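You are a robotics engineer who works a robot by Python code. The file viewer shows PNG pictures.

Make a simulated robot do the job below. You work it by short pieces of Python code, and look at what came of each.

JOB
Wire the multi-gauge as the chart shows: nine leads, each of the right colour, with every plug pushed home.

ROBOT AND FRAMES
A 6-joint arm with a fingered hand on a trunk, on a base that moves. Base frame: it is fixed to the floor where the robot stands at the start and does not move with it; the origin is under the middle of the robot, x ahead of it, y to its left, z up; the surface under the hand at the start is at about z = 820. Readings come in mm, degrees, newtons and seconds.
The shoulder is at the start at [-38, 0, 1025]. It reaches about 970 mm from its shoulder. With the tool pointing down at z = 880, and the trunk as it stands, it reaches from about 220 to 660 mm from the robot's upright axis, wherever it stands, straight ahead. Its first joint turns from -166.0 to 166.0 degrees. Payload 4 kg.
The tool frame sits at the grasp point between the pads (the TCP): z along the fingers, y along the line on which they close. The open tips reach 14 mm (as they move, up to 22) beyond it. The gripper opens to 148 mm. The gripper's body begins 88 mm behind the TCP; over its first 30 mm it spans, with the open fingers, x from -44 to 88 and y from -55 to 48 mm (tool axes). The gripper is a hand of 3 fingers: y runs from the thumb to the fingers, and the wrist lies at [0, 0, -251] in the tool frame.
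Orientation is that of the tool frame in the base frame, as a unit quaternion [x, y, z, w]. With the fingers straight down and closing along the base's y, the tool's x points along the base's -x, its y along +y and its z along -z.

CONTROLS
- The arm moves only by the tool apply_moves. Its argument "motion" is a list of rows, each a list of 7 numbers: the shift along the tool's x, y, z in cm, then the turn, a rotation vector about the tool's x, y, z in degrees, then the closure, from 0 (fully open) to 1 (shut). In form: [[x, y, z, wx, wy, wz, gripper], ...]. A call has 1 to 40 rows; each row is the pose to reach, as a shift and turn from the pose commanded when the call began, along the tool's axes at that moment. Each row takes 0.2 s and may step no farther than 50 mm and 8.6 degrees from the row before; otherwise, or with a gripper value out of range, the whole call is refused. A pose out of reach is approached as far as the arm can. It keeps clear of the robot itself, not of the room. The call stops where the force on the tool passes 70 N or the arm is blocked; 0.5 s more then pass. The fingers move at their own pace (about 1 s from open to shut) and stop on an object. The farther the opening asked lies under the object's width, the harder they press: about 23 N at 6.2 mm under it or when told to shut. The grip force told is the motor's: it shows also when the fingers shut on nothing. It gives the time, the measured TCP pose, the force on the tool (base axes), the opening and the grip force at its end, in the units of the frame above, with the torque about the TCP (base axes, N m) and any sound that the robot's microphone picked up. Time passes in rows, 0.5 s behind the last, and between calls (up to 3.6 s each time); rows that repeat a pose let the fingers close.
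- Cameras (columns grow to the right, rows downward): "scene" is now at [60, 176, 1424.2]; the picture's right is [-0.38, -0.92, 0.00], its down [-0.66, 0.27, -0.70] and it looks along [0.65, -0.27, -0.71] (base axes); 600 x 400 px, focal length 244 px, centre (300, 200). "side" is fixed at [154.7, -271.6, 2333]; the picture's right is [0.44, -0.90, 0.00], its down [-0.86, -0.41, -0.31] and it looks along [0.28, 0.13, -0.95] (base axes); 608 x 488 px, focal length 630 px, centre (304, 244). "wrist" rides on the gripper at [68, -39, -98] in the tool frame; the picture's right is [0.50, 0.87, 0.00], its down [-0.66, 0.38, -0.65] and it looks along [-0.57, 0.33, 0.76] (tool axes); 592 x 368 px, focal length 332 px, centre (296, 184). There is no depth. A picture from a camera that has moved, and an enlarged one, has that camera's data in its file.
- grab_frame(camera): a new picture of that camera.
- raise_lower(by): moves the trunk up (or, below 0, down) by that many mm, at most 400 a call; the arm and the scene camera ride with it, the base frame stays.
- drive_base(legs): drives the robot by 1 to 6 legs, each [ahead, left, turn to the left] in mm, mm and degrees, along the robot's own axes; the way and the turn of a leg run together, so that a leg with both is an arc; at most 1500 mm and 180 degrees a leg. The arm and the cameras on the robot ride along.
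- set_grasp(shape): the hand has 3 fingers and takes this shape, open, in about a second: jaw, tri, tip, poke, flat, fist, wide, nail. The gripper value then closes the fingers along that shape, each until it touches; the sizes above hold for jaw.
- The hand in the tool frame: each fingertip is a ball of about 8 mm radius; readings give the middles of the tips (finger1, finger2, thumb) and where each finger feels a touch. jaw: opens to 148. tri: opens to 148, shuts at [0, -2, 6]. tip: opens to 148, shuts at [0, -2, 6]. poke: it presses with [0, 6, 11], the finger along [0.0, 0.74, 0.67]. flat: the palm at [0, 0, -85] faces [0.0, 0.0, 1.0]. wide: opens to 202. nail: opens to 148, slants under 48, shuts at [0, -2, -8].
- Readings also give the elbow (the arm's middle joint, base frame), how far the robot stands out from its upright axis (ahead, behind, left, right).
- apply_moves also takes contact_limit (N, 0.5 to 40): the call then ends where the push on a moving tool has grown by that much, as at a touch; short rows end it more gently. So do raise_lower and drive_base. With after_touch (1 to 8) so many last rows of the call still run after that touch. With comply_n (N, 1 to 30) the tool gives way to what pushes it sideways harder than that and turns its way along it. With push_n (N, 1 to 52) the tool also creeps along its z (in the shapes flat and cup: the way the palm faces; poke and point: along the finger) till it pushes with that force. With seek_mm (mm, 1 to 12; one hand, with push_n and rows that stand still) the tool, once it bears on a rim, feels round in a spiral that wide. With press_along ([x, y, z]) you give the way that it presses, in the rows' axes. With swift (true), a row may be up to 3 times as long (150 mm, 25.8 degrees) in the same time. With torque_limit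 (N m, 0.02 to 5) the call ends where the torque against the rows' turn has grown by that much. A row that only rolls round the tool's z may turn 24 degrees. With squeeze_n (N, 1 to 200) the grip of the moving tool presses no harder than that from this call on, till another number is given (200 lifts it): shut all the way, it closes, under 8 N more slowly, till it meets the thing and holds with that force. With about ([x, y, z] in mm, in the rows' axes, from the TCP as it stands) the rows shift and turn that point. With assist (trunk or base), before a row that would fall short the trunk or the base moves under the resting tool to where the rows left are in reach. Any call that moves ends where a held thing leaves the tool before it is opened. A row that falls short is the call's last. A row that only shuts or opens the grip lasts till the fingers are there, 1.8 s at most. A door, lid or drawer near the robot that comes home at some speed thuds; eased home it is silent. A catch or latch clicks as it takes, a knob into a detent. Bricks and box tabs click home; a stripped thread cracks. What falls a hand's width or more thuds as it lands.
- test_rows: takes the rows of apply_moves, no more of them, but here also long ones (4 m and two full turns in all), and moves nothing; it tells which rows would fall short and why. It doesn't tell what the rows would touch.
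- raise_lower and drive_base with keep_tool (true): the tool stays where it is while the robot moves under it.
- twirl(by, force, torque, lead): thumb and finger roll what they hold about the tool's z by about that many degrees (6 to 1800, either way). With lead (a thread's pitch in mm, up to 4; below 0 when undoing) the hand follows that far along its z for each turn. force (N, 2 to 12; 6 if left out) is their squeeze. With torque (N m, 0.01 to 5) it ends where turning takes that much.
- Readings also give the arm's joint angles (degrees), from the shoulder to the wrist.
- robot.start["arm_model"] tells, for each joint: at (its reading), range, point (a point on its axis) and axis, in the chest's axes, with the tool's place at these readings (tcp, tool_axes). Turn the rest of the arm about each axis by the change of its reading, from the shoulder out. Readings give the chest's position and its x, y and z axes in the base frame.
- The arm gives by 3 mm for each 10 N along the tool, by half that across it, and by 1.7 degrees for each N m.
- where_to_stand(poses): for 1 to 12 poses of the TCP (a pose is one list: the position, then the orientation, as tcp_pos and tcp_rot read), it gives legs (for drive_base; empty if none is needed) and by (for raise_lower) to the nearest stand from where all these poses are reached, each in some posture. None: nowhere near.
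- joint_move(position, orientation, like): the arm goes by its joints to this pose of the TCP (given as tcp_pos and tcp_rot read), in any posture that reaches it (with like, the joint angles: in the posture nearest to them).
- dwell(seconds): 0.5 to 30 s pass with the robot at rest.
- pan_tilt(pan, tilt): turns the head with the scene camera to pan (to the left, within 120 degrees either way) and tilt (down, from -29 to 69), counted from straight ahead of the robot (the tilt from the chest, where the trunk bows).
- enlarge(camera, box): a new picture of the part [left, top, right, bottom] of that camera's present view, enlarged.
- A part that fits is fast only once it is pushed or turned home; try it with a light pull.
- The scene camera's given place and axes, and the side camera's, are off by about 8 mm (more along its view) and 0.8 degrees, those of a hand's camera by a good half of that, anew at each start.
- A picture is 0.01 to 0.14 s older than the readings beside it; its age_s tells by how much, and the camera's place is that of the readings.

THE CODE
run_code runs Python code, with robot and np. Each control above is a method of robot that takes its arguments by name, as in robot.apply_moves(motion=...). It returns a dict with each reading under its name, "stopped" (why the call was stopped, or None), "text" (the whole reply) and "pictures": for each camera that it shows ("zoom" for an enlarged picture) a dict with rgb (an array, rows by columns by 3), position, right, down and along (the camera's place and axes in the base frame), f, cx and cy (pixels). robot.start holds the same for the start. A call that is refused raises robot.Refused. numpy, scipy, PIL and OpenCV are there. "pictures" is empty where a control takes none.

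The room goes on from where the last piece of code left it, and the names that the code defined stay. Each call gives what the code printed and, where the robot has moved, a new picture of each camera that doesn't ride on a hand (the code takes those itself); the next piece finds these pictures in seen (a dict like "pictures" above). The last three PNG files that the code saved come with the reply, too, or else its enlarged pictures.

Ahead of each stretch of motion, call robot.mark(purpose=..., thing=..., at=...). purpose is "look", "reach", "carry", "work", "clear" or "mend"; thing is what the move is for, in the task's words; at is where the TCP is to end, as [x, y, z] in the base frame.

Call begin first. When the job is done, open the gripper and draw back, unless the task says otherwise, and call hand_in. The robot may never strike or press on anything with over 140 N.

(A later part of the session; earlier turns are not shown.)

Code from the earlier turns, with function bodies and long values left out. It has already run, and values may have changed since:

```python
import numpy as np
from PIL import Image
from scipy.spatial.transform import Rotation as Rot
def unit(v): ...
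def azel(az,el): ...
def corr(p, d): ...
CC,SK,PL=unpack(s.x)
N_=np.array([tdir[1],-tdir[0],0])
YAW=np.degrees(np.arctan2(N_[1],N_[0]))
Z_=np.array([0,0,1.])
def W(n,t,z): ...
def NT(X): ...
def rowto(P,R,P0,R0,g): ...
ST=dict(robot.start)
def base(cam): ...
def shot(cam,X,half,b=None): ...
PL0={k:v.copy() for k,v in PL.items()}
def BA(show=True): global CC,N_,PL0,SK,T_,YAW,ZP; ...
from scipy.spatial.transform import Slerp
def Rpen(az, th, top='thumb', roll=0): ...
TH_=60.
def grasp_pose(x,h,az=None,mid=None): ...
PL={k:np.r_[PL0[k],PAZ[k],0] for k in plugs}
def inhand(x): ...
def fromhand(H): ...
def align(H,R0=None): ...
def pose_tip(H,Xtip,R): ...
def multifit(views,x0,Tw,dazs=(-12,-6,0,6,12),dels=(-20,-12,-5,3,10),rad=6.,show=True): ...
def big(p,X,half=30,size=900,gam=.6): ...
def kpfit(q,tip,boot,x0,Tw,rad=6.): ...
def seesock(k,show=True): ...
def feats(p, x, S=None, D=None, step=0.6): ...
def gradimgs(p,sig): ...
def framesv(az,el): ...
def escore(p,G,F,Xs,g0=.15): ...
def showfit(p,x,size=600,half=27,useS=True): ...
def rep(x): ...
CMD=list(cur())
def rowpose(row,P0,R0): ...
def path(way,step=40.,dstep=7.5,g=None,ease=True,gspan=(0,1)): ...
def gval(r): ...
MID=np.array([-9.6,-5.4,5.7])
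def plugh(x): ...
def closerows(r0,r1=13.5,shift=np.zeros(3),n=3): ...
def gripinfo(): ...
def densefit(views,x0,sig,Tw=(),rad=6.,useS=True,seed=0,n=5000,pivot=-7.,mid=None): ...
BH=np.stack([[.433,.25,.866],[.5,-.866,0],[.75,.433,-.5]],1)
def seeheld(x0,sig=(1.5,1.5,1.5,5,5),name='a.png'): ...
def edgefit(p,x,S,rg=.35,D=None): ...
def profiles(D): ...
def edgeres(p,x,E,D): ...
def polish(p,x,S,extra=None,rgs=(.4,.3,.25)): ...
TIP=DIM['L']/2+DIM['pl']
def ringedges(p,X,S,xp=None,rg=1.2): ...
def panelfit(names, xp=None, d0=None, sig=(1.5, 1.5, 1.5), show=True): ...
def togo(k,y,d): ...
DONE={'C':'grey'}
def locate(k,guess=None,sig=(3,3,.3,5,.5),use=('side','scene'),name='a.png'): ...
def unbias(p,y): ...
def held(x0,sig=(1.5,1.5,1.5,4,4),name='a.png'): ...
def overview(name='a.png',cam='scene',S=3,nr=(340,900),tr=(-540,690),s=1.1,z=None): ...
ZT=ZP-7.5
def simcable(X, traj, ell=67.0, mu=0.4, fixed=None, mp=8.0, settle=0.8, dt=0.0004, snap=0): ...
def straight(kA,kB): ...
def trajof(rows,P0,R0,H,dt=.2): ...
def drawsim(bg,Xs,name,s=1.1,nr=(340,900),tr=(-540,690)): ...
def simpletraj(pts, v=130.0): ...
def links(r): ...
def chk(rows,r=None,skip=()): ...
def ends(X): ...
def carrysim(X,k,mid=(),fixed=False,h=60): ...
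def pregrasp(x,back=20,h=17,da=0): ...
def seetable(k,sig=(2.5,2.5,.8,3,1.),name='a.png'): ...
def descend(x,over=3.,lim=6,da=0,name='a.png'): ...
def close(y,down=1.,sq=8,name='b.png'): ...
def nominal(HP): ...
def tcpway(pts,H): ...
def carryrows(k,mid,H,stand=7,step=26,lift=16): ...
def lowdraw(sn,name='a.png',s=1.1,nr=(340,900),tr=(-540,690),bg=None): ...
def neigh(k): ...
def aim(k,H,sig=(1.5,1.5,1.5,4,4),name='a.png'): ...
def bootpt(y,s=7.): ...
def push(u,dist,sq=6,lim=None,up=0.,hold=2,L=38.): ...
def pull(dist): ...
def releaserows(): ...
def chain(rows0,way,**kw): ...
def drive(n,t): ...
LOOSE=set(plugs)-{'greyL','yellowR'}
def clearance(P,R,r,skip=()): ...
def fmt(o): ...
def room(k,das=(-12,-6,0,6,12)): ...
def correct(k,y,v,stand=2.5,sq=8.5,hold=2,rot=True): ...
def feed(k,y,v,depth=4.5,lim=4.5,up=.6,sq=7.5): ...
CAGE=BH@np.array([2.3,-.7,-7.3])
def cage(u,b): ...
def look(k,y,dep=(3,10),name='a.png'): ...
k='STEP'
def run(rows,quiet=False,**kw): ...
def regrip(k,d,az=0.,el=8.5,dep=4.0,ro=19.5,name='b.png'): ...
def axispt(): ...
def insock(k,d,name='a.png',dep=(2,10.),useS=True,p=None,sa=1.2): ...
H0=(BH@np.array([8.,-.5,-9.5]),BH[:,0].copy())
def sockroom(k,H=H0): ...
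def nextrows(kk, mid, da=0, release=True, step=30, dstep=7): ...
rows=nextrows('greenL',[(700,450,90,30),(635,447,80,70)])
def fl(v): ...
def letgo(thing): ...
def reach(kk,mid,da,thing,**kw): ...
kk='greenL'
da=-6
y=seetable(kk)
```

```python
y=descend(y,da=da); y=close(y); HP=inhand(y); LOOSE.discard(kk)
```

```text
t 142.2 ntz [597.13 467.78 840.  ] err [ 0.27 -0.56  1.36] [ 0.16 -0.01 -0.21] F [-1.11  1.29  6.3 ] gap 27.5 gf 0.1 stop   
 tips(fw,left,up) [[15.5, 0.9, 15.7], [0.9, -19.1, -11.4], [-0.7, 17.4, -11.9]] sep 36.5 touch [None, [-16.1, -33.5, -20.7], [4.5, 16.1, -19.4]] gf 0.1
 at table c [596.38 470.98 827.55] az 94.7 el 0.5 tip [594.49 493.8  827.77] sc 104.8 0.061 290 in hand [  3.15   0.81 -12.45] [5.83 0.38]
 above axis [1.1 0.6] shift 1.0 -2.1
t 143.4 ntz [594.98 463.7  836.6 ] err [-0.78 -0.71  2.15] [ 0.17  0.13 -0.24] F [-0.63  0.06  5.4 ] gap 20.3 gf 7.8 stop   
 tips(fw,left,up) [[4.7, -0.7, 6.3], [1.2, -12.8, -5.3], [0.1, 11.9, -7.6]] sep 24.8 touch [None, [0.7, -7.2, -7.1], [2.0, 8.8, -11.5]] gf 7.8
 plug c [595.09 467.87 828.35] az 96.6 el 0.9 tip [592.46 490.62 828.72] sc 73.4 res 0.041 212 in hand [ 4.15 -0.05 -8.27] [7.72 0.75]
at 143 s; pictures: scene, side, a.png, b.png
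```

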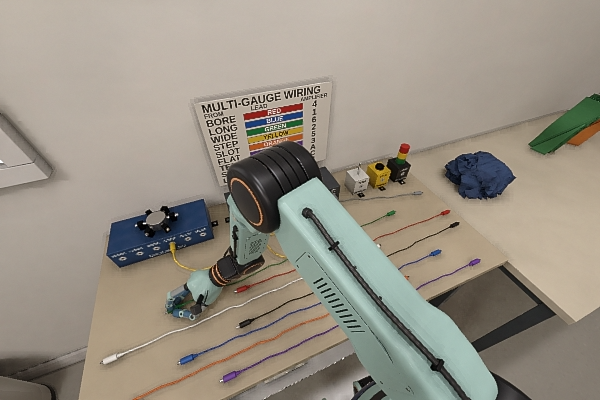

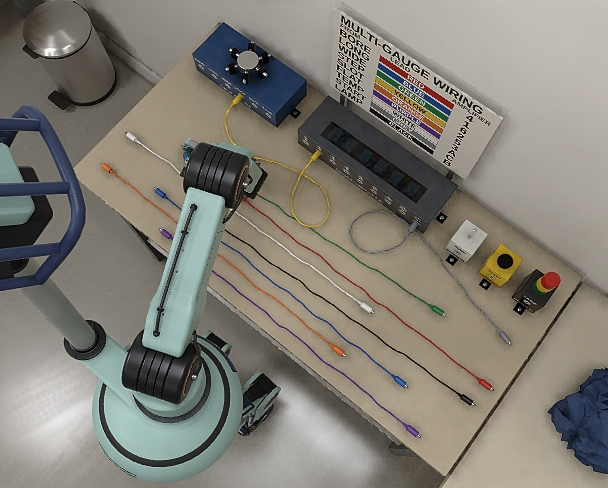

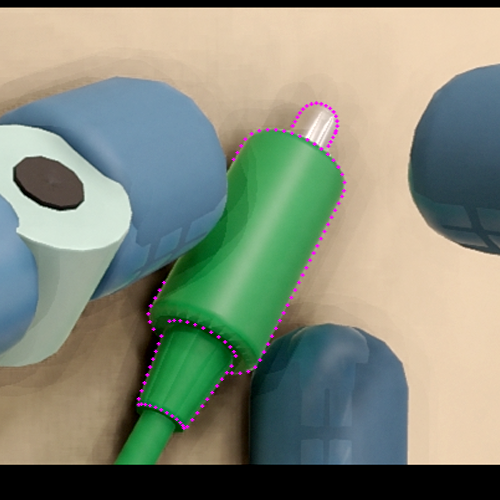

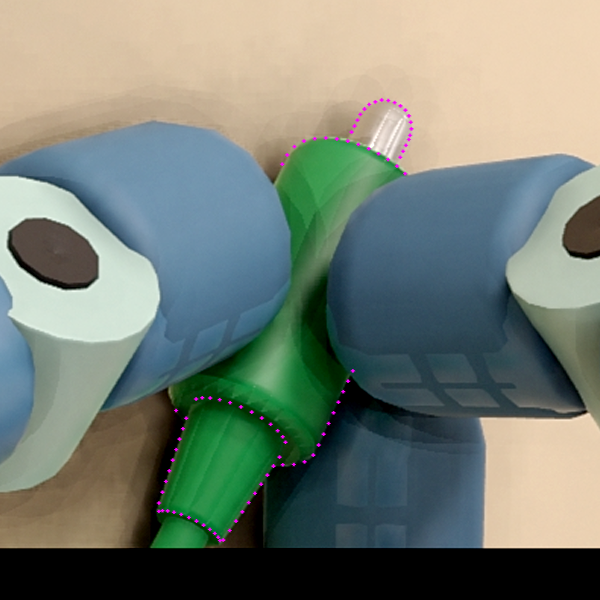

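```python
def carry(k,mid,HP,thing,stand=7,sq=8.5,fw=2.0,go=True,**kw):
    h=HP[0]@BH; H=(BH@np.array([h[0]+fw,h[1]-.8,-10.]),unit(HP[1]*.8+BH[:,0]*.2))
    rows=carryrows(k,mid,H,stand,**kw); chk(rows)
    if not go: return rows,H
    robot.mark(purpose='carry',thing=thing,at=fl(rowpose(rows[-1],*CMD)[0]))
    r=run(rows,squeeze_n=sq); gripinfo(); return aim(k,H,sig=(2,1.5,1.5,4,4))
k='WIDE'; y,d,v=carry(k,[(615,483,45,82),(690,495,68,38),(742,498,58,3)],HP,'green lead, left plug to WIDE')
```

```text
20 rows; clearance {'table': (2.8, 27, 0)} | every row is in reach
t 147.9 ntz [756.08 497.57 871.1 ] err [ 0.04 -1.52 -0.92] [-0.12 -0.05  0.16] F [-0.55  0.18 -0.8 ] gap 16.4 gf 3.7 stop   
 tips(fw,left,up) [[8.6, 0.5, 6.7], [2.6, -11.8, -6.9], [1.1, 13.2, -9.4]] sep 25.0 touch [None, [0.6, -6.7, -9.5], [1.2, 6.7, -10.2]] gf 3.7
 plug c [764.63 496.29 860.91] az 1.0 el 4.4 tip [787.46 496.7  862.66] sc 81.5 res 0.049 221 in hand [  8.74  -0.35 -10.11] [7.01 4.92]
 panel shift [-0.82  1.21  0.36] sd [0.09 0.06 0.1 ] {'WIDE': [(86, 90, 0.01), (54, 80, -0.08)], 'LONG': [(86, 90, 0.01), (57, 71, -0.02)]}
 to go [ 3.58  2.1  -0.35]
at 148 s; pictures: scene, side, a.png
```

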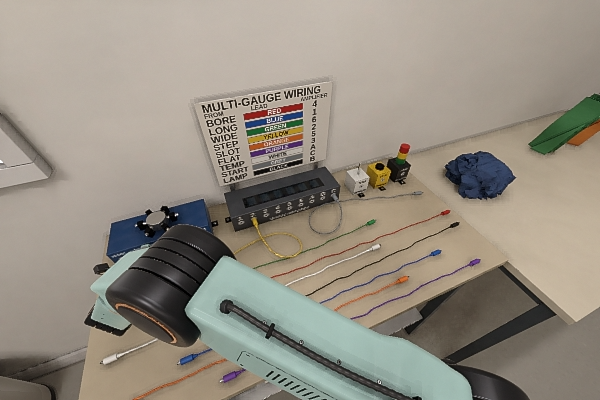

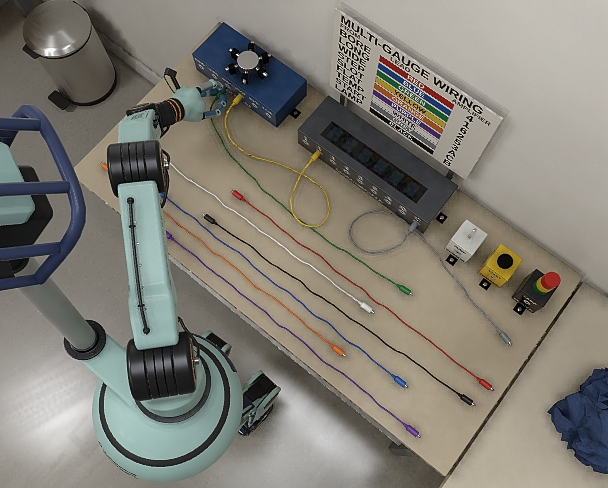

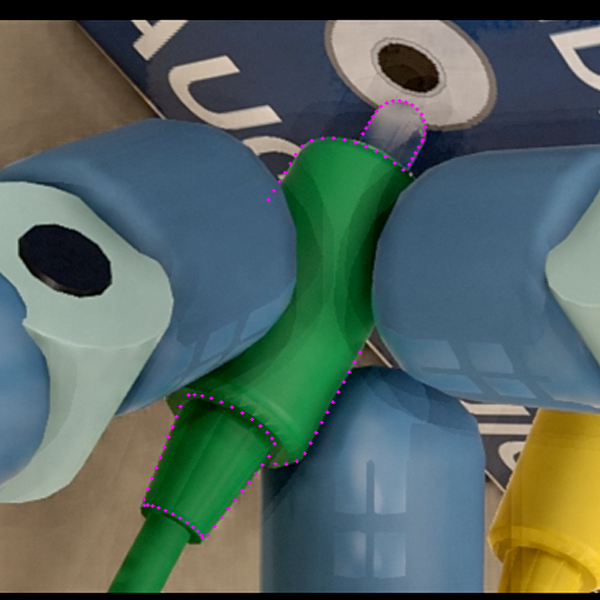

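```python
robot.mark(purpose='work',thing='green lead, push plug into WIDE',at=fl(SK[k]-N_*32-Rpen(YAW,TH_,'f1')@CAGE))
H=feed(k,y,v,depth=4.0,lim=4,sq=8.5,up=.3); y,u,d=look(k,fromhand(H),dep=(0,7))
```

```text
t 149.4 ntz [763.22 499.09 873.9 ] err [0. 0. 0.] [0. 0. 0.] F [-0.11 -0.43  0.  ] gap 4.4 gf 0.0 stop stopped in row 6: the held thing left the tool; the commanded pose is   
 tips(fw,left,up) [[8.9, 0.8, 7.0], [2.7, -9.0, -7.5], [2.4, 9.1, -7.4]] sep 18.0 touch [] gf 0.0
 panel shift [-0.96  2.06  1.59] sd [0.11 0.07 0.15] {'WIDE': [(33, 35, -0.02), (27, 56, -0.14)], 'LONG': [(83, 90, 0.01), (72, 90, -0.05)]}
 in socket WIDE: depth 6.8 az -9.1 el 2.2 (touch [0. 2.]) off [-0.03  0.01] score 11/44 in hand [ 12.     4.55 -10.22]
 boot in hand [ -8.39   5.26 -12.24]
at 149 s; pictures: scene, side, a.png
```

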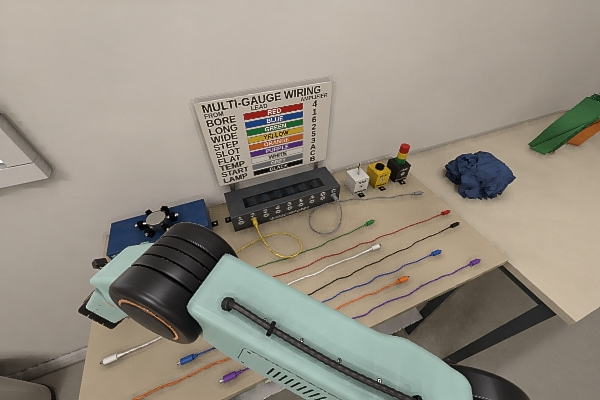

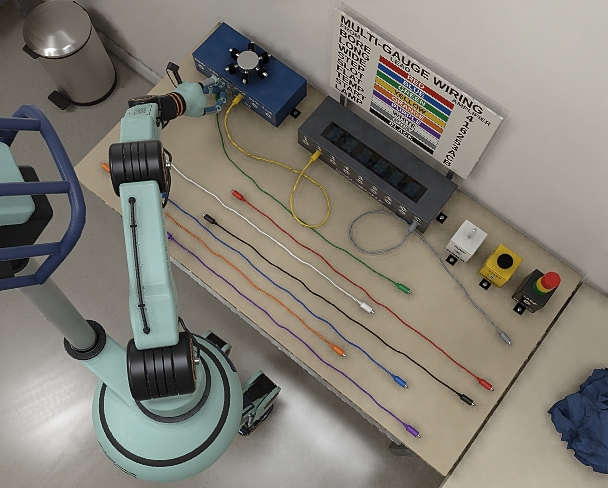

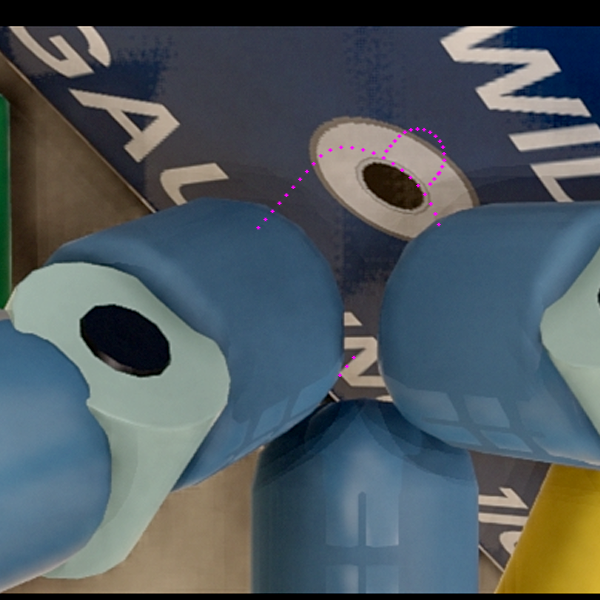

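```python
print(ST['text'][-400:])
Image.fromarray(base('wrist')['rgb']).save('c.png')
p=shot('side',W(760,500,ZP),70); Image.fromarray(p['rgb']).save('b.png')
m=overview('a.png','side',S=2)
```

```text
's z of: [160.0, -180.0]
trunk travel left (down, up): [-275.0, 42.0]
robot x, y, heading: [186.7, 26.2, -12.8]
stands out: [609.0, 278.0, 536.0, 260.0]
chest position: [134.2, 38.4, 1129.1]
chest axes: [[0.9664, -0.2201, -0.1324], [0.222, 0.975, 0.0], [0.1291, -0.0294, 0.9912]]
head pan, tilt: [-22.6, 45.3]
stopped in row 6: the held thing left the tool; the commanded pose is now the measured one
at 149 s; pictures: c.png, b.png, a.png
```

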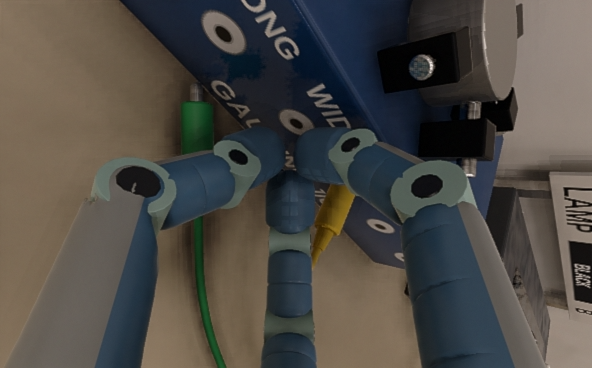

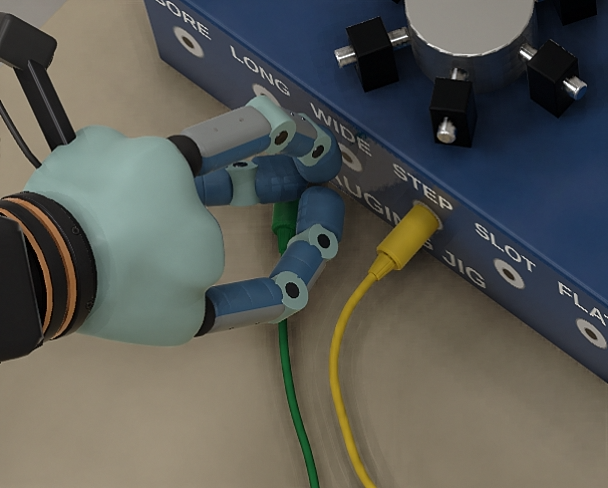

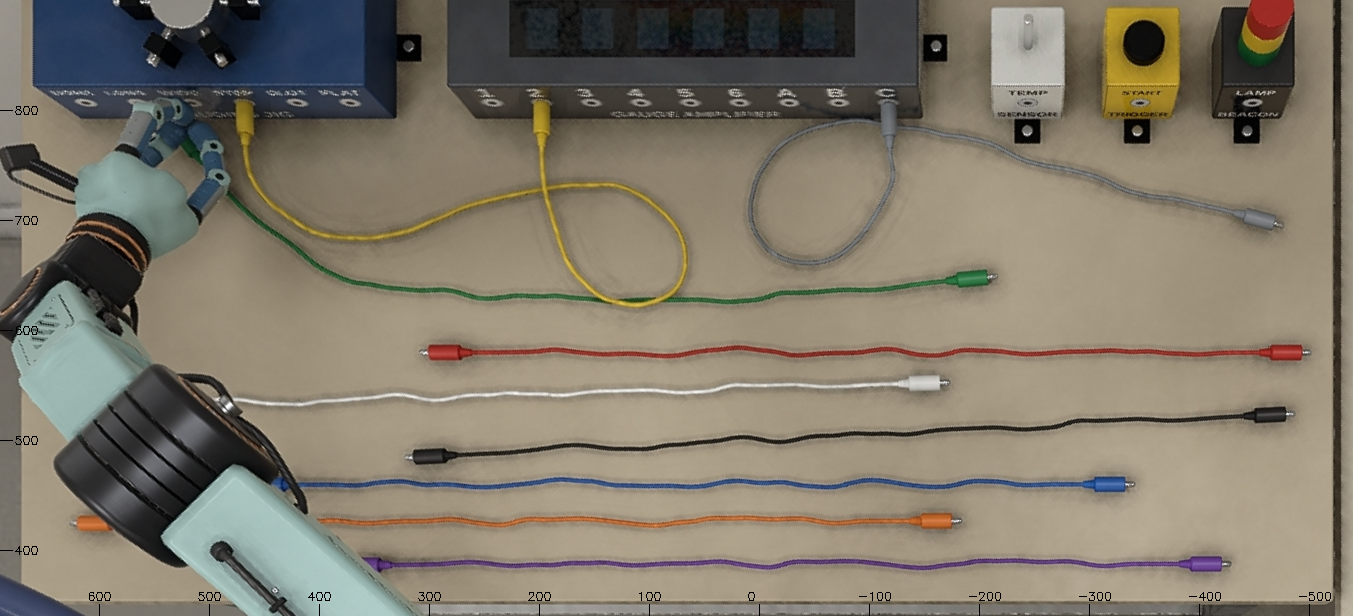

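```python
pw=corr(base('wrist'),CC['wrist'])
def onplane(p,uv,z=ZP):
    dr=p['along']+p['right']*(uv[0]-p['cx'])/p['f']+p['down']*(uv[1]-p['cy'])/p['f']; return p['position']+dr*(z-p['position'][2])/dr[2]
A=onplane(pw,(196,84)); B=onplane(pw,(199,222),ZT+4); print(NT(A),NT(B))
a=unit((A-B)*[1,1,0]); PL['greenL']=np.r_[A-a*21.5,np.degrees(np.arctan2(a[1],a[0])),0.]; kk='greenL'; LOOSE.add(kk)
x=seetable(kk,sig=(3,3,.8,5,1)); PL[kk]=x; room(kk,(-16,-8,0,8,16))
```

```text
[788.04 533.31 828.67] [738.95 493.45 825.17]
 table greenL c [769.65 520.19 830.19] az 36.9 el 0.2 tip [787.97 533.93 830.26] moved [-1.7   0.43  1.52] -2.2 sc 95.4 res 0.062 248
-16 {'jig': (2.3, 0), 'table': (-1.8, 21)} {'jig': (7.7, 0), 'table': (-3.1, 27)}
-8 {'jig': (3.3, 0), 'plugSTEP': (10.2, 35), 'table': (-1.8, 21)} {'jig': (8.3, 0), 'plugSTEP': (13.4, 36), 'table': (-3.1, 27)}
0 {'jig': (4.5, 0), 'plugSTEP': (4.2, 36), 'table': (-1.8, 21)} {'jig': (9.0, 0), 'plugSTEP': (7.7, 36), 'table': (-3.1, 27)}
8 {'jig': (4.0, 21), 'plugSTEP': (-0.2, 37), 'table': (-1.8, 21)} {'jig': (8.7, 21), 'plugSTEP': (2.8, 37), 'table': (-3.1, 27)}
16 {'jig': (1.4, 27), 'plugSTEP': (-2.8, 37), 'table': (-1.8, 21)} {'jig': (4.8, 27), 'plugSTEP': (0.1, 37), 'table': (-3.1, 27)}
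at 149 s; pictures: a.png
```

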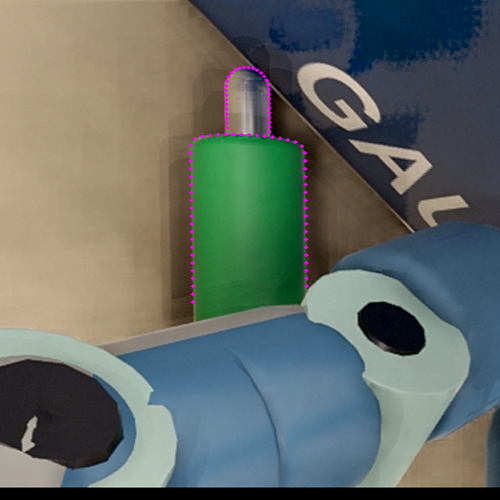

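```python
da=-10; PL[kk][2]=ZP
Pg,Rg=pregrasp(PL[kk],back=14,h=14,da=da); P,R=CMD
rows=path([(P+W(-9,3,1),R),(Pg+W(0,3,12),Rpen(YAW+16,TH_,'f1')),(Pg,Rg)],step=14,dstep=6,g=gval(21.5),gspan=(.1,.6)); chk(rows)
Pq,Rq=grasp_pose(PL[kk],0,az=PL[kk][3]+da,mid=MID)
for f in(0,.3,.6,1): print(fmt(clearance(Pg+(Pq-Pg)*f,Rg,21.5,(kk,))))
```

```text
9 rows; clearance {'jig': (12.2, 0, 0), 'table': (11.7, 21, 8), 'plugSTEP': (8.7, 31, 8)} | every row is in reach
{'plugSTEP': (8.7, 31), 'table': (11.7, 21)}
{'jig': (11.7, 0), 'plugSTEP': (9.6, 32), 'table': (7.5, 21)}
{'jig': (8.0, 0), 'plugSTEP': (10.6, 35), 'table': (3.3, 21)}
{'jig': (3.0, 0), 'plugSTEP': (11.8, 35), 'table': (-2.3, 21)}
at 149 s; pictures: scene, side
```

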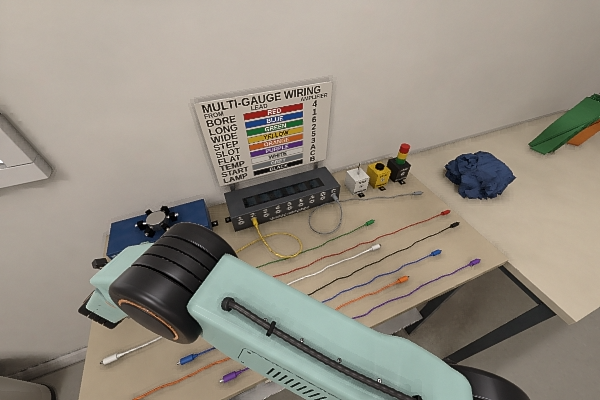

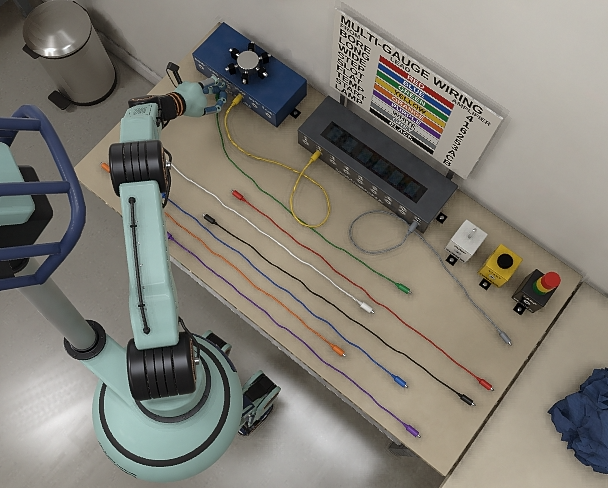

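```python
robot.mark(purpose='mend',thing='green lead, left plug (slipped out of the fingers)',at=fl(Pq))
r=run(rows); y=seetable(kk,name='c.png'); y=descend(y,da=da)
```

```text
t 151.5 ntz [753.33 510.99 855.  ] err [ 0.52  0.36 -0.06] [-0.2  -0.17 -0.39] F [-0.94 -0.83  0.5 ] gap 26.8 gf 0.0 stop   
 table greenL c [770.88 519.39 828.18] az 38.2 el 1.3 tip [788.88 533.53 828.69] moved [ 1.23 -0.81 -0.49] 1.3 sc 98.5 res 0.132 260
t 153.1 ntz [764.48 516.09 839.8 ] err [-1.61  0.4   1.01] [-0.16 -0.   -0.07] F [-5.51 -1.46  3.7 ] gap 26.7 gf 0.1 stop   
 tips(fw,left,up) [[15.7, 0.2, 15.1], [0.7, -19.2, -11.1], [-0.3, 17.3, -10.9]] sep 36.5 touch [None, None, [4.3, 16.6, -20.5]] gf 0.1
 at table c [772.19 519.3  826.65] az 38.3 el 1.3 tip [790.16 533.48 827.17] sc 117.6 0.084 304 in hand [  8.33  -0.77 -13.14] [10.11  1.38]
at 153 s; pictures: scene, side, c.png, a.png
```

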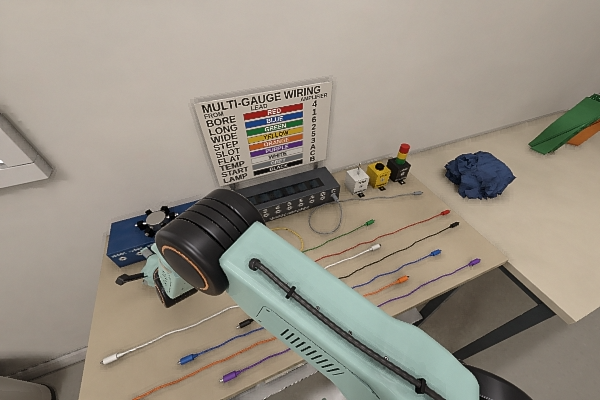

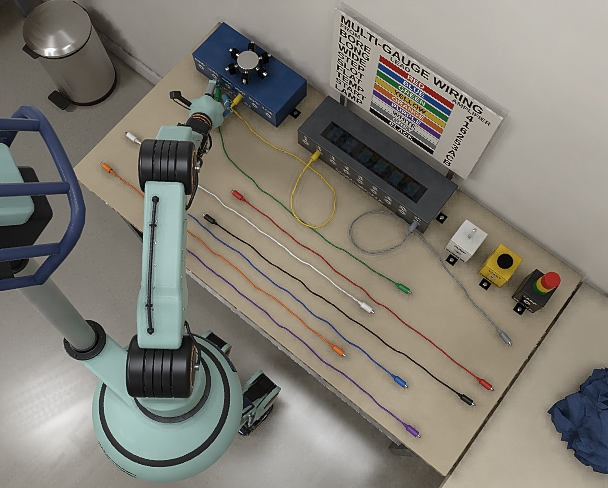

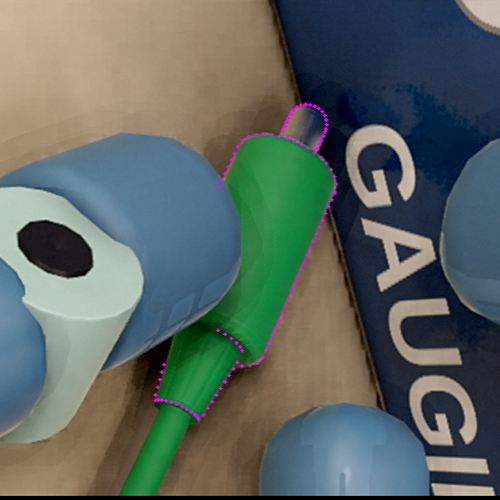

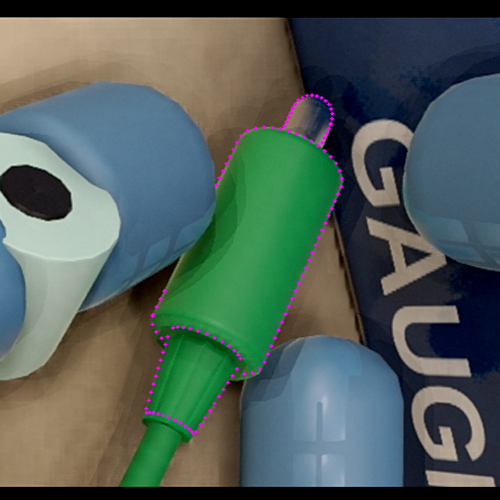

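```python
y=close(y,down=1.5,sq=7); HP=inhand(y); LOOSE.discard(kk)
P,R=CMD; r=run([rowto(P+W(-1,0,4),R,P,R,1.),rowto(P+W(-4,0,11),R,P,R,1.),rowto(P+W(-7,0,17),R,P,R,1.)]); gripinfo(); y=held(fromhand(HP),sig=(2.5,1.5,2,4,4)); HP=inhand(y)
```

```text
above axis [2.2 2.3] shift -0.9 3.1
t 154.4 ntz [768.6  516.01 836.3 ] err [1.01 0.5  2.06] [0.2  0.01 0.12] F [-1.05  0.99  4.2 ] gap 20.7 gf 7.0 stop   
 tips(fw,left,up) [[5.1, 0.1, 7.2], [1.0, -12.3, -5.5], [-0.3, 12.9, -8.0]] sep 25.1 touch [None, [0.3, -7.8, -7.4], [2.3, 9.7, -12.4]] gf 7.0
 plug c [773.21 519.36 829.35] az 39.2 el 1.1 tip [790.95 533.84 829.77] sc 75.6 res 0.069 219 in hand [ 5.64  0.75 -6.96] [10.87  0.94]
t 155.4 ntz [761.2  516.99 850.7 ] err [ 0.6   1.49 -0.54] [-0.08  0.05 -0.01] F [ 0.79  0.59 -0.4 ] gap 17.3 gf 3.0 stop   
 tips(fw,left,up) [[9.1, 0.1, 7.8], [1.6, -12.4, -7.5], [0.3, 14.2, -8.9]] sep 26.6 touch [None, [0.1, -6.9, -9.9], [1.4, 8.0, -9.8]] gf 3.0
 plug c [765.58 519.64 841.06] az 35.7 el 0.9 tip [784.18 533.   841.43] sc 83.7 res 0.073 242 in hand [ 5.13  0.28 -9.64] [7.52 1.03]
at 155 s; pictures: scene, side, b.png, a.png
```

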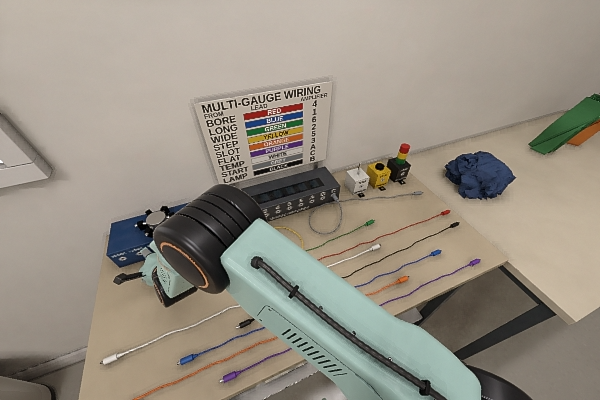

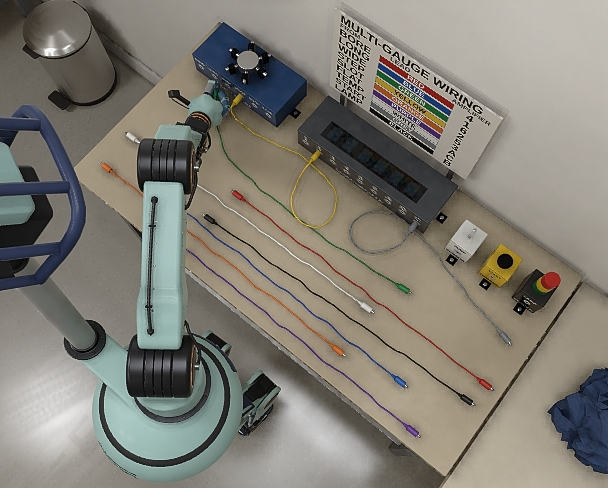

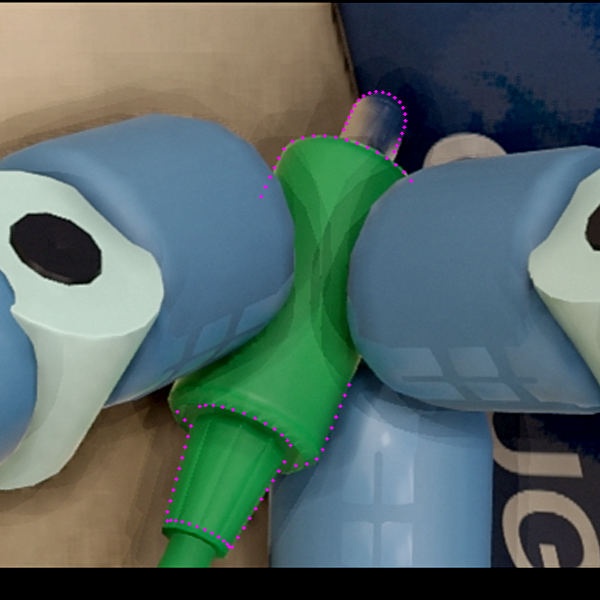

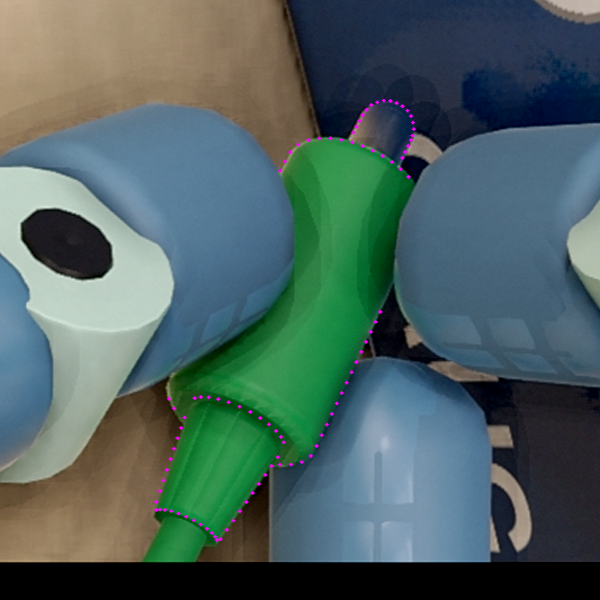

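```python
H=(HP[0]+BH@np.array([0,0,1.]),HP[1]); Rf=align(H); Pf,_=pose_tip(H,SK[k]+W(-1,1.5,.5)-N_*6,Rf)
rows=path([(Pf+W(-6,8,-6),Slerp([0,1],Rot.from_matrix([CMD[1],Rf]))(.7).as_matrix()),(Pf,Rf)],step=12,dstep=6); chk(rows)
robot.mark(purpose='mend',thing='green lead, left plug back to WIDE',at=fl(Pf))
r=run(rows,squeeze_n=7.5); gripinfo(); y,d,v=aim(k,H,sig=(2,1.5,1.5,4,4))
```

```text
9 rows; clearance {'jig': (13.7, 0, 0), 'plugSTEP': (8.1, 35, 0), 'table': (11.8, 27, 0)} | every row is in reach
t 157.8 ntz [756.51 500.64 870.8 ] err [-0.49  1.17 -0.38] [0.13 0.17 0.38] F [ 0.46 -0.2   0.  ] gap 16.4 gf 3.8 stop   
 tips(fw,left,up) [[9.0, 1.2, 7.4], [1.6, -12.4, -7.5], [0.3, 14.2, -8.9]] sep 26.6 touch [None, [1.0, -5.9, -8.0], [1.0, 7.0, -9.9]] gf 3.8
 plug c [763.19 498.33 861.23] az 3.4 el 1.9 tip [786.04 499.68 862.01] sc 76.1 res 0.065 228 in hand [ 7.12 -1.46 -9.42] [10.46  3.14]
 panel shift [-1.26  0.79  0.61] sd [0.1  0.06 0.11] {'WIDE': [(86, 90, 0.01), (35, 68, -0.11)], 'LONG': [(61, 90, 0.02), (84, 87, -0.05)]}
 to go [ 4.56 -1.3   0.55]
at 158 s; pictures: scene, side, a.png
```

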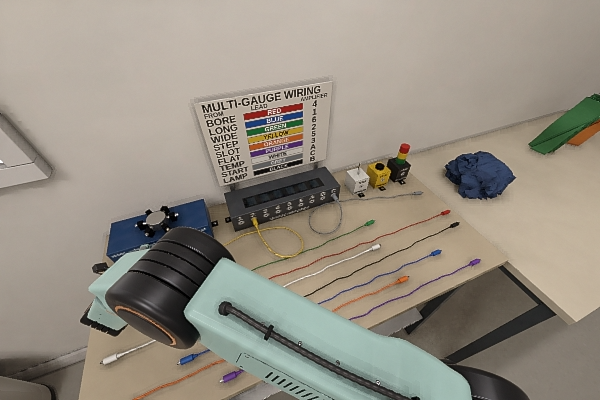

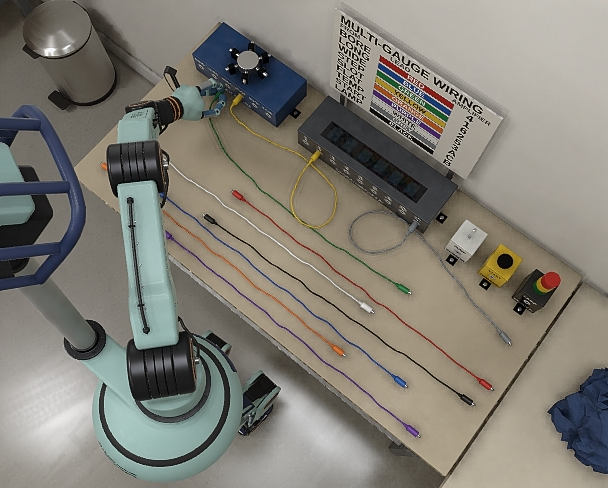

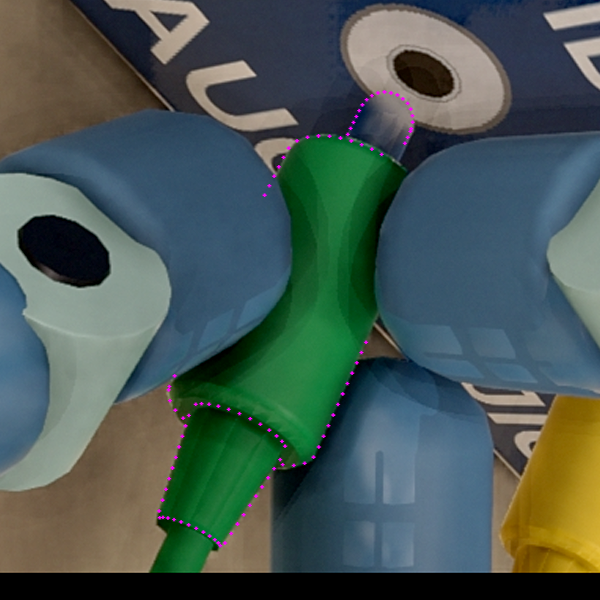

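```python
def enter(k,y,v,depth=2.8,lim=2.,sq=5.5,rot=.6):
    P,R=CMD; H=inhand(y); a=azel(*y[3:]); w=np.cross(a,N_); w=w*(np.linalg.norm(w)>np.radians(4))*rot
    tip=P+R@(H[0]+H[1]*TIP); rows=[]; s0=max(v[0]-1.5,0); n=max(1,int(np.ceil(s0/3))); m=int(np.ceil((v[0]+depth-s0)/1.3))
    for s,f in [(s0*f,f) for f in np.linspace(0,1,n+1)[1:]]+[(s,1) for s in np.linspace(s0,v[0]+depth,m+1)[1:]]:
        Rr=Rot.from_rotvec(w*f).as_matrix()@R; rows.append(rowto(tip+W(s,v[1]*f,v[2]*f)-Rr@(H[0]+H[1]*TIP),Rr,P,R,1.))
    r=run(rows,contact_limit=lim,squeeze_n=sq); gripinfo(); y=held(fromhand(H),(1.5,1.5,1.5,3,3),'b.png'); d=panelfit(neigh(k),y); v=togo(k,y,d); y2,u=insock(k,d,dep=(-1,6)); return y,u,d,v
robot.mark(purpose='work',thing='green lead, push plug into WIDE',at=fl(SK[k]-N_*32-Rpen(YAW,TH_,'f1')@CAGE))
y,u,d,v=enter(k,y,v*[1,.8,1])
```

```text
t 159.2 ntz [763.62 498.67 870.1 ] err [-0.74  0.24 -1.63] [0.13 0.17 0.38] F [-1.74 -0.91  0.4 ] gap 16.4 gf 3.4 stop   
 tips(fw,left,up) [[9.0, 1.2, 7.4], [1.6, -12.4, -7.5], [0.3, 14.2, -8.9]] sep 26.6 touch [None, [0.8, -6.7, -9.3], [1.4, 8.0, -9.8]] gf 3.4
 plug c [770.29 498.18 861.33] az 2.4 el 3.7 tip [793.12 499.11 862.79] sc 83.2 res 0.078 232 in hand [ 6.86  0.33 -8.63] [9.45 4.86]
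 panel shift [-0.46  1.77  0.96] sd [0.12 0.07 0.14] {'WIDE': [(34, 36, 0.04), (27, 58, -0.14)], 'LONG': [(75, 90, 0.02), (81, 90, -0.05)]}
 to go [-1.72  0.24  0.12]
 in socket WIDE: depth 1.8 az 3.3 el 5.5 (touch [0.3 5. ]) off [-0.25  0.2 ] score 58/97 in hand [ 7.02  0.06 -8.87]
at 159 s; pictures: scene, side, b.png, a.png
```

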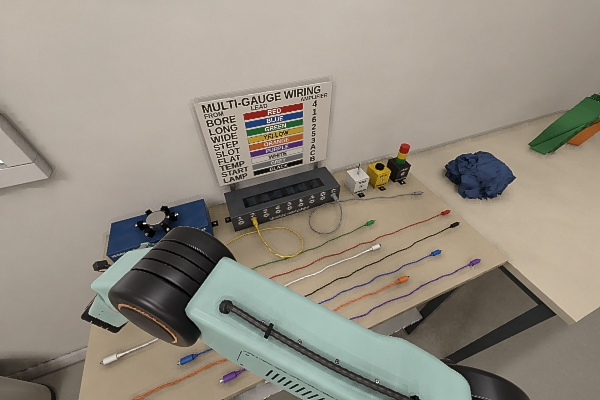

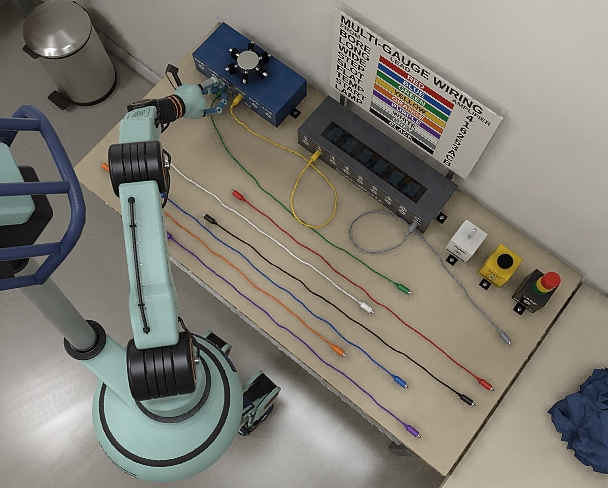

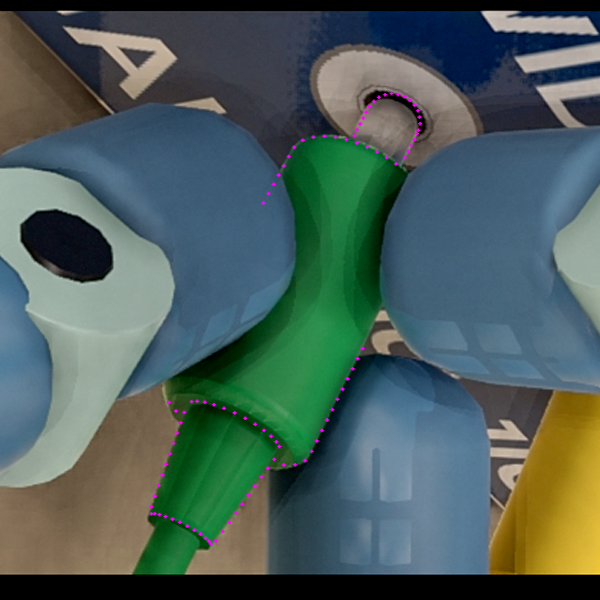

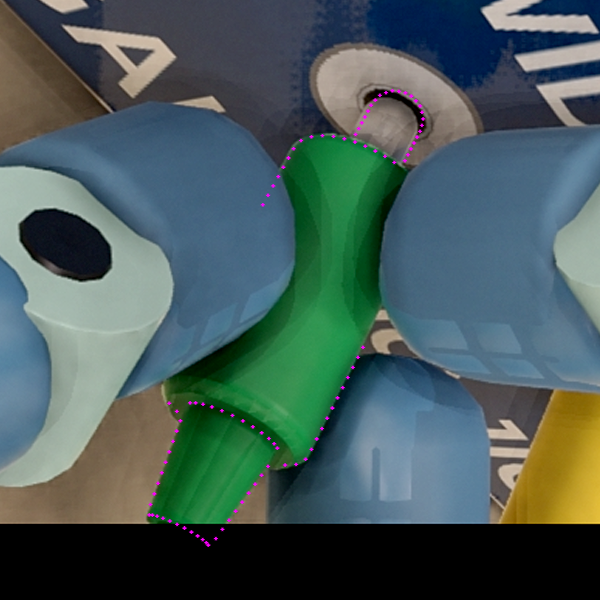

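```python
def deepen(k,y,u,sq=9,lim=4.5,dist=5.):
    P,R=CMD; dt=np.clip(np.radians(u[1])*14,-1,1); dz=np.clip(np.radians(u[2]-4)*14,-1,1)
    rows=[rowto(P+W(s,dt*min(1,s/2),dz*min(1,s/2)),R,P,R,1.) for s in np.r_[.2,.5,np.linspace(1.2,dist,5)]]
    r=run(rows,squeeze_n=sq,contact_limit=lim); gripinfo(); return look(k,y,dep=(1,8))
y,u,d=deepen(k,y,u)
```

```text
t 160.8 ntz [767.34 499.92 871.6 ] err [-2.03  0.68 -0.5 ] [0.1  0.26 0.36] F [-5.05 -0.33 -0.3 ] gap 14.6 gf 9.5 stop   
 tips(fw,left,up) [[3.5, 0.4, 2.8], [1.9, -11.7, -4.9], [1.0, 12.0, -8.5]] sep 23.7 touch [[2.3, -0.7, -2.5], [1.8, -5.6, -6.7], [1.0, 6.1, -9.0]] gf 9.5
 panel shift [-0.62  1.59 -0.37] sd [0.12 0.07 0.15] {'WIDE': [(21, 22, 0.01), (22, 56, -0.17)], 'LONG': [(64, 90, 0.04), (89, 90, -0.05)]}
 in socket WIDE: depth 3.6 az 1.5 el -0.9 (touch [-2.1 -5.4]) off [-0.14 -0.04] score 57/91 in hand [ 5.03 -0.8  -9.64]
 boot in hand [-15.23  -3.91  -9.79]
at 161 s; pictures: scene, side, a.png
```

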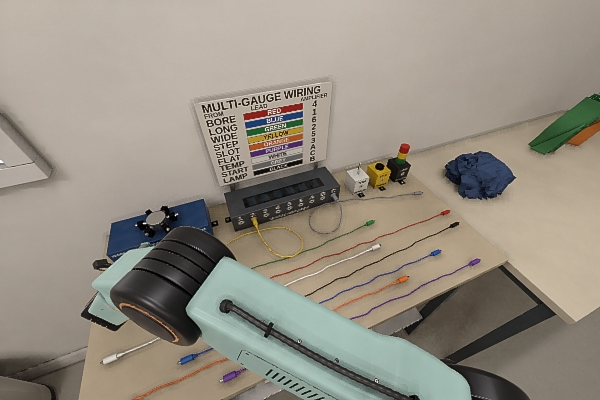

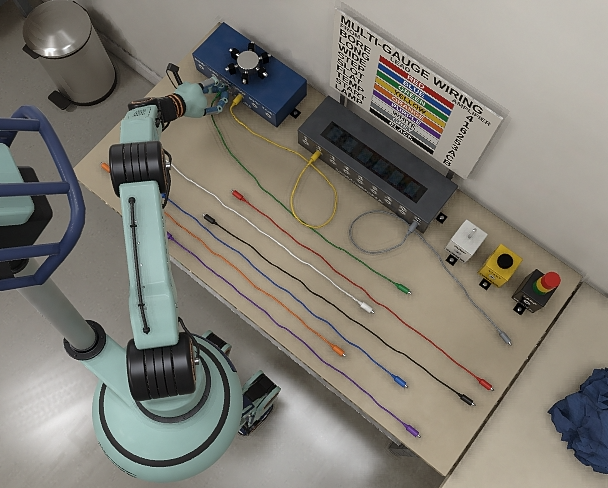

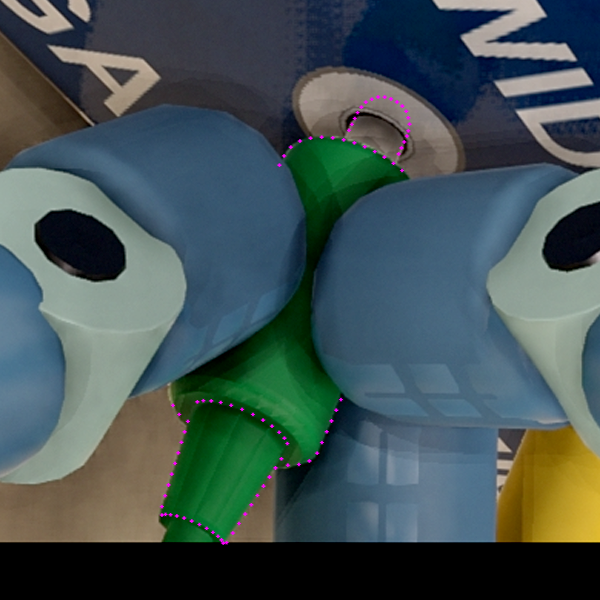

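```python
P,R=CMD
rows=[rowto(P+W(s,0,0),R,P,R,1.) for s in(.3,1.1,2.1,3.1,3.5)]
r=run(rows,squeeze_n=11.5,contact_limit=5); gripinfo(); y,u,d=look(k,y,dep=(2,10))
```

```text
t 162.1 ntz [768.54 501.84 872.8 ] err [-4.32  2.6   0.7 ] [0.16 0.25 0.26] F [-9.09  0.29  1.4 ] gap 15.0 gf 11.4 stop   
 tips(fw,left,up) [[1.7, -0.3, 3.6], [1.8, -11.5, -5.3], [1.0, 12.0, -8.5]] sep 23.4 touch [[6.4, -0.7, -2.8], [1.4, -7.1, -6.6], [0.7, 5.8, -9.4]] gf 11.4
 panel shift [-1.18  2.66  0.42] sd [0.13 0.07 0.17] {'WIDE': [(14, 15, 0.01), (14, 50, -0.17)], 'LONG': [(75, 90, 0.01), (82, 90, -0.05)]}
 in socket WIDE: depth 4.9 az -1.4 el -1.7 (touch [-2.3 -6.3]) off [-0.07 -0.06] score 59/97 in hand [ 4.51 -0.7  -9.84]
 boot in hand [-15.88  -2.81  -9.68]
at 162 s; pictures: scene, side, a.png
```

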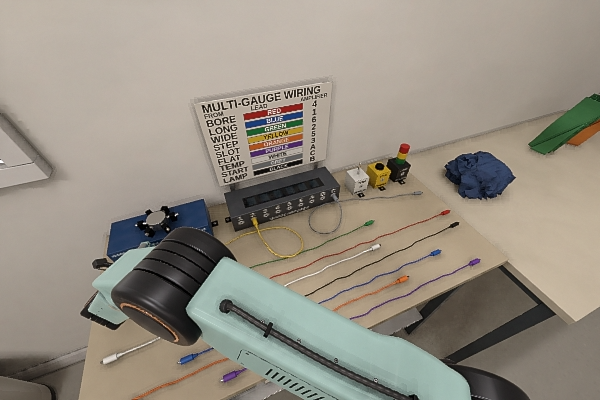

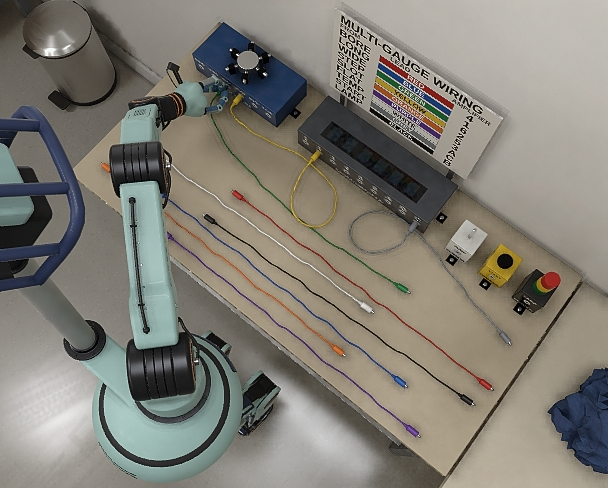

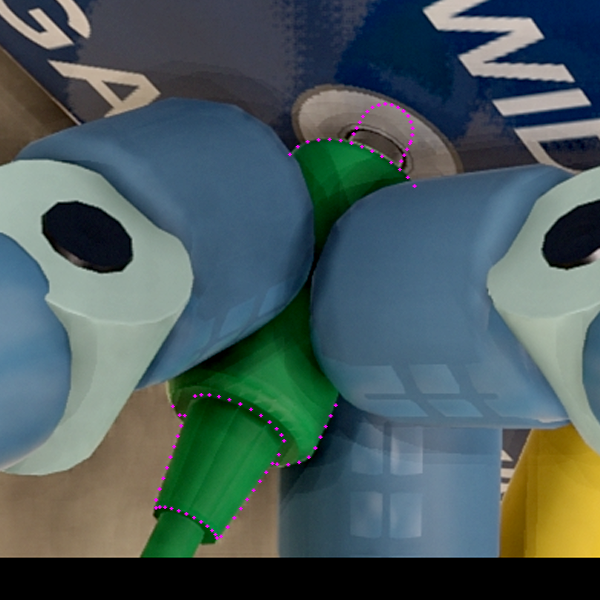

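```python
P,R=CMD
rows=[rowto(P+W(s,-.7*min(1,s/2),-.7*min(1,s/2)),R,P,R,1.) for s in(.3,1.2,2.4,3.6,4.6,5.)]
r=run(rows,squeeze_n=14.5,contact_limit=6); gripinfo(); y,u,d=look(k,y,dep=(3,10))
```

```text
t 163.8 ntz [774.1  499.51 872.1 ] err [-3.77  0.97  0.7 ] [0.17 0.31 0.25] F [-10.18  -1.7    2.5 ] gap 13.5 gf 14.1 stop   
 tips(fw,left,up) [[-0.8, 0.4, 0.2], [1.4, -10.6, -5.9], [0.2, 10.2, -7.9]] sep 20.8 touch [None, [5.5, -5.7, -10.3], [1.2, 5.6, -7.9]] gf 14.1
 panel shift [-0.33  1.87  0.16] sd [0.12 0.07 0.18] {'WIDE': [(16, 16, -0.01), (2, 33, -0.26)], 'LONG': [(80, 90, 0.01), (77, 90, -0.05)]}
 in socket WIDE: depth 5.5 az 1.3 el 5.8 (touch [ 1.4 -3.2]) off [ 0.11 -0.19] score 44/82 in hand [  0.49  -0.31 -11.91]
 boot in hand [-19.62  -3.35 -14.45]
at 164 s; pictures: scene, side, a.png
```

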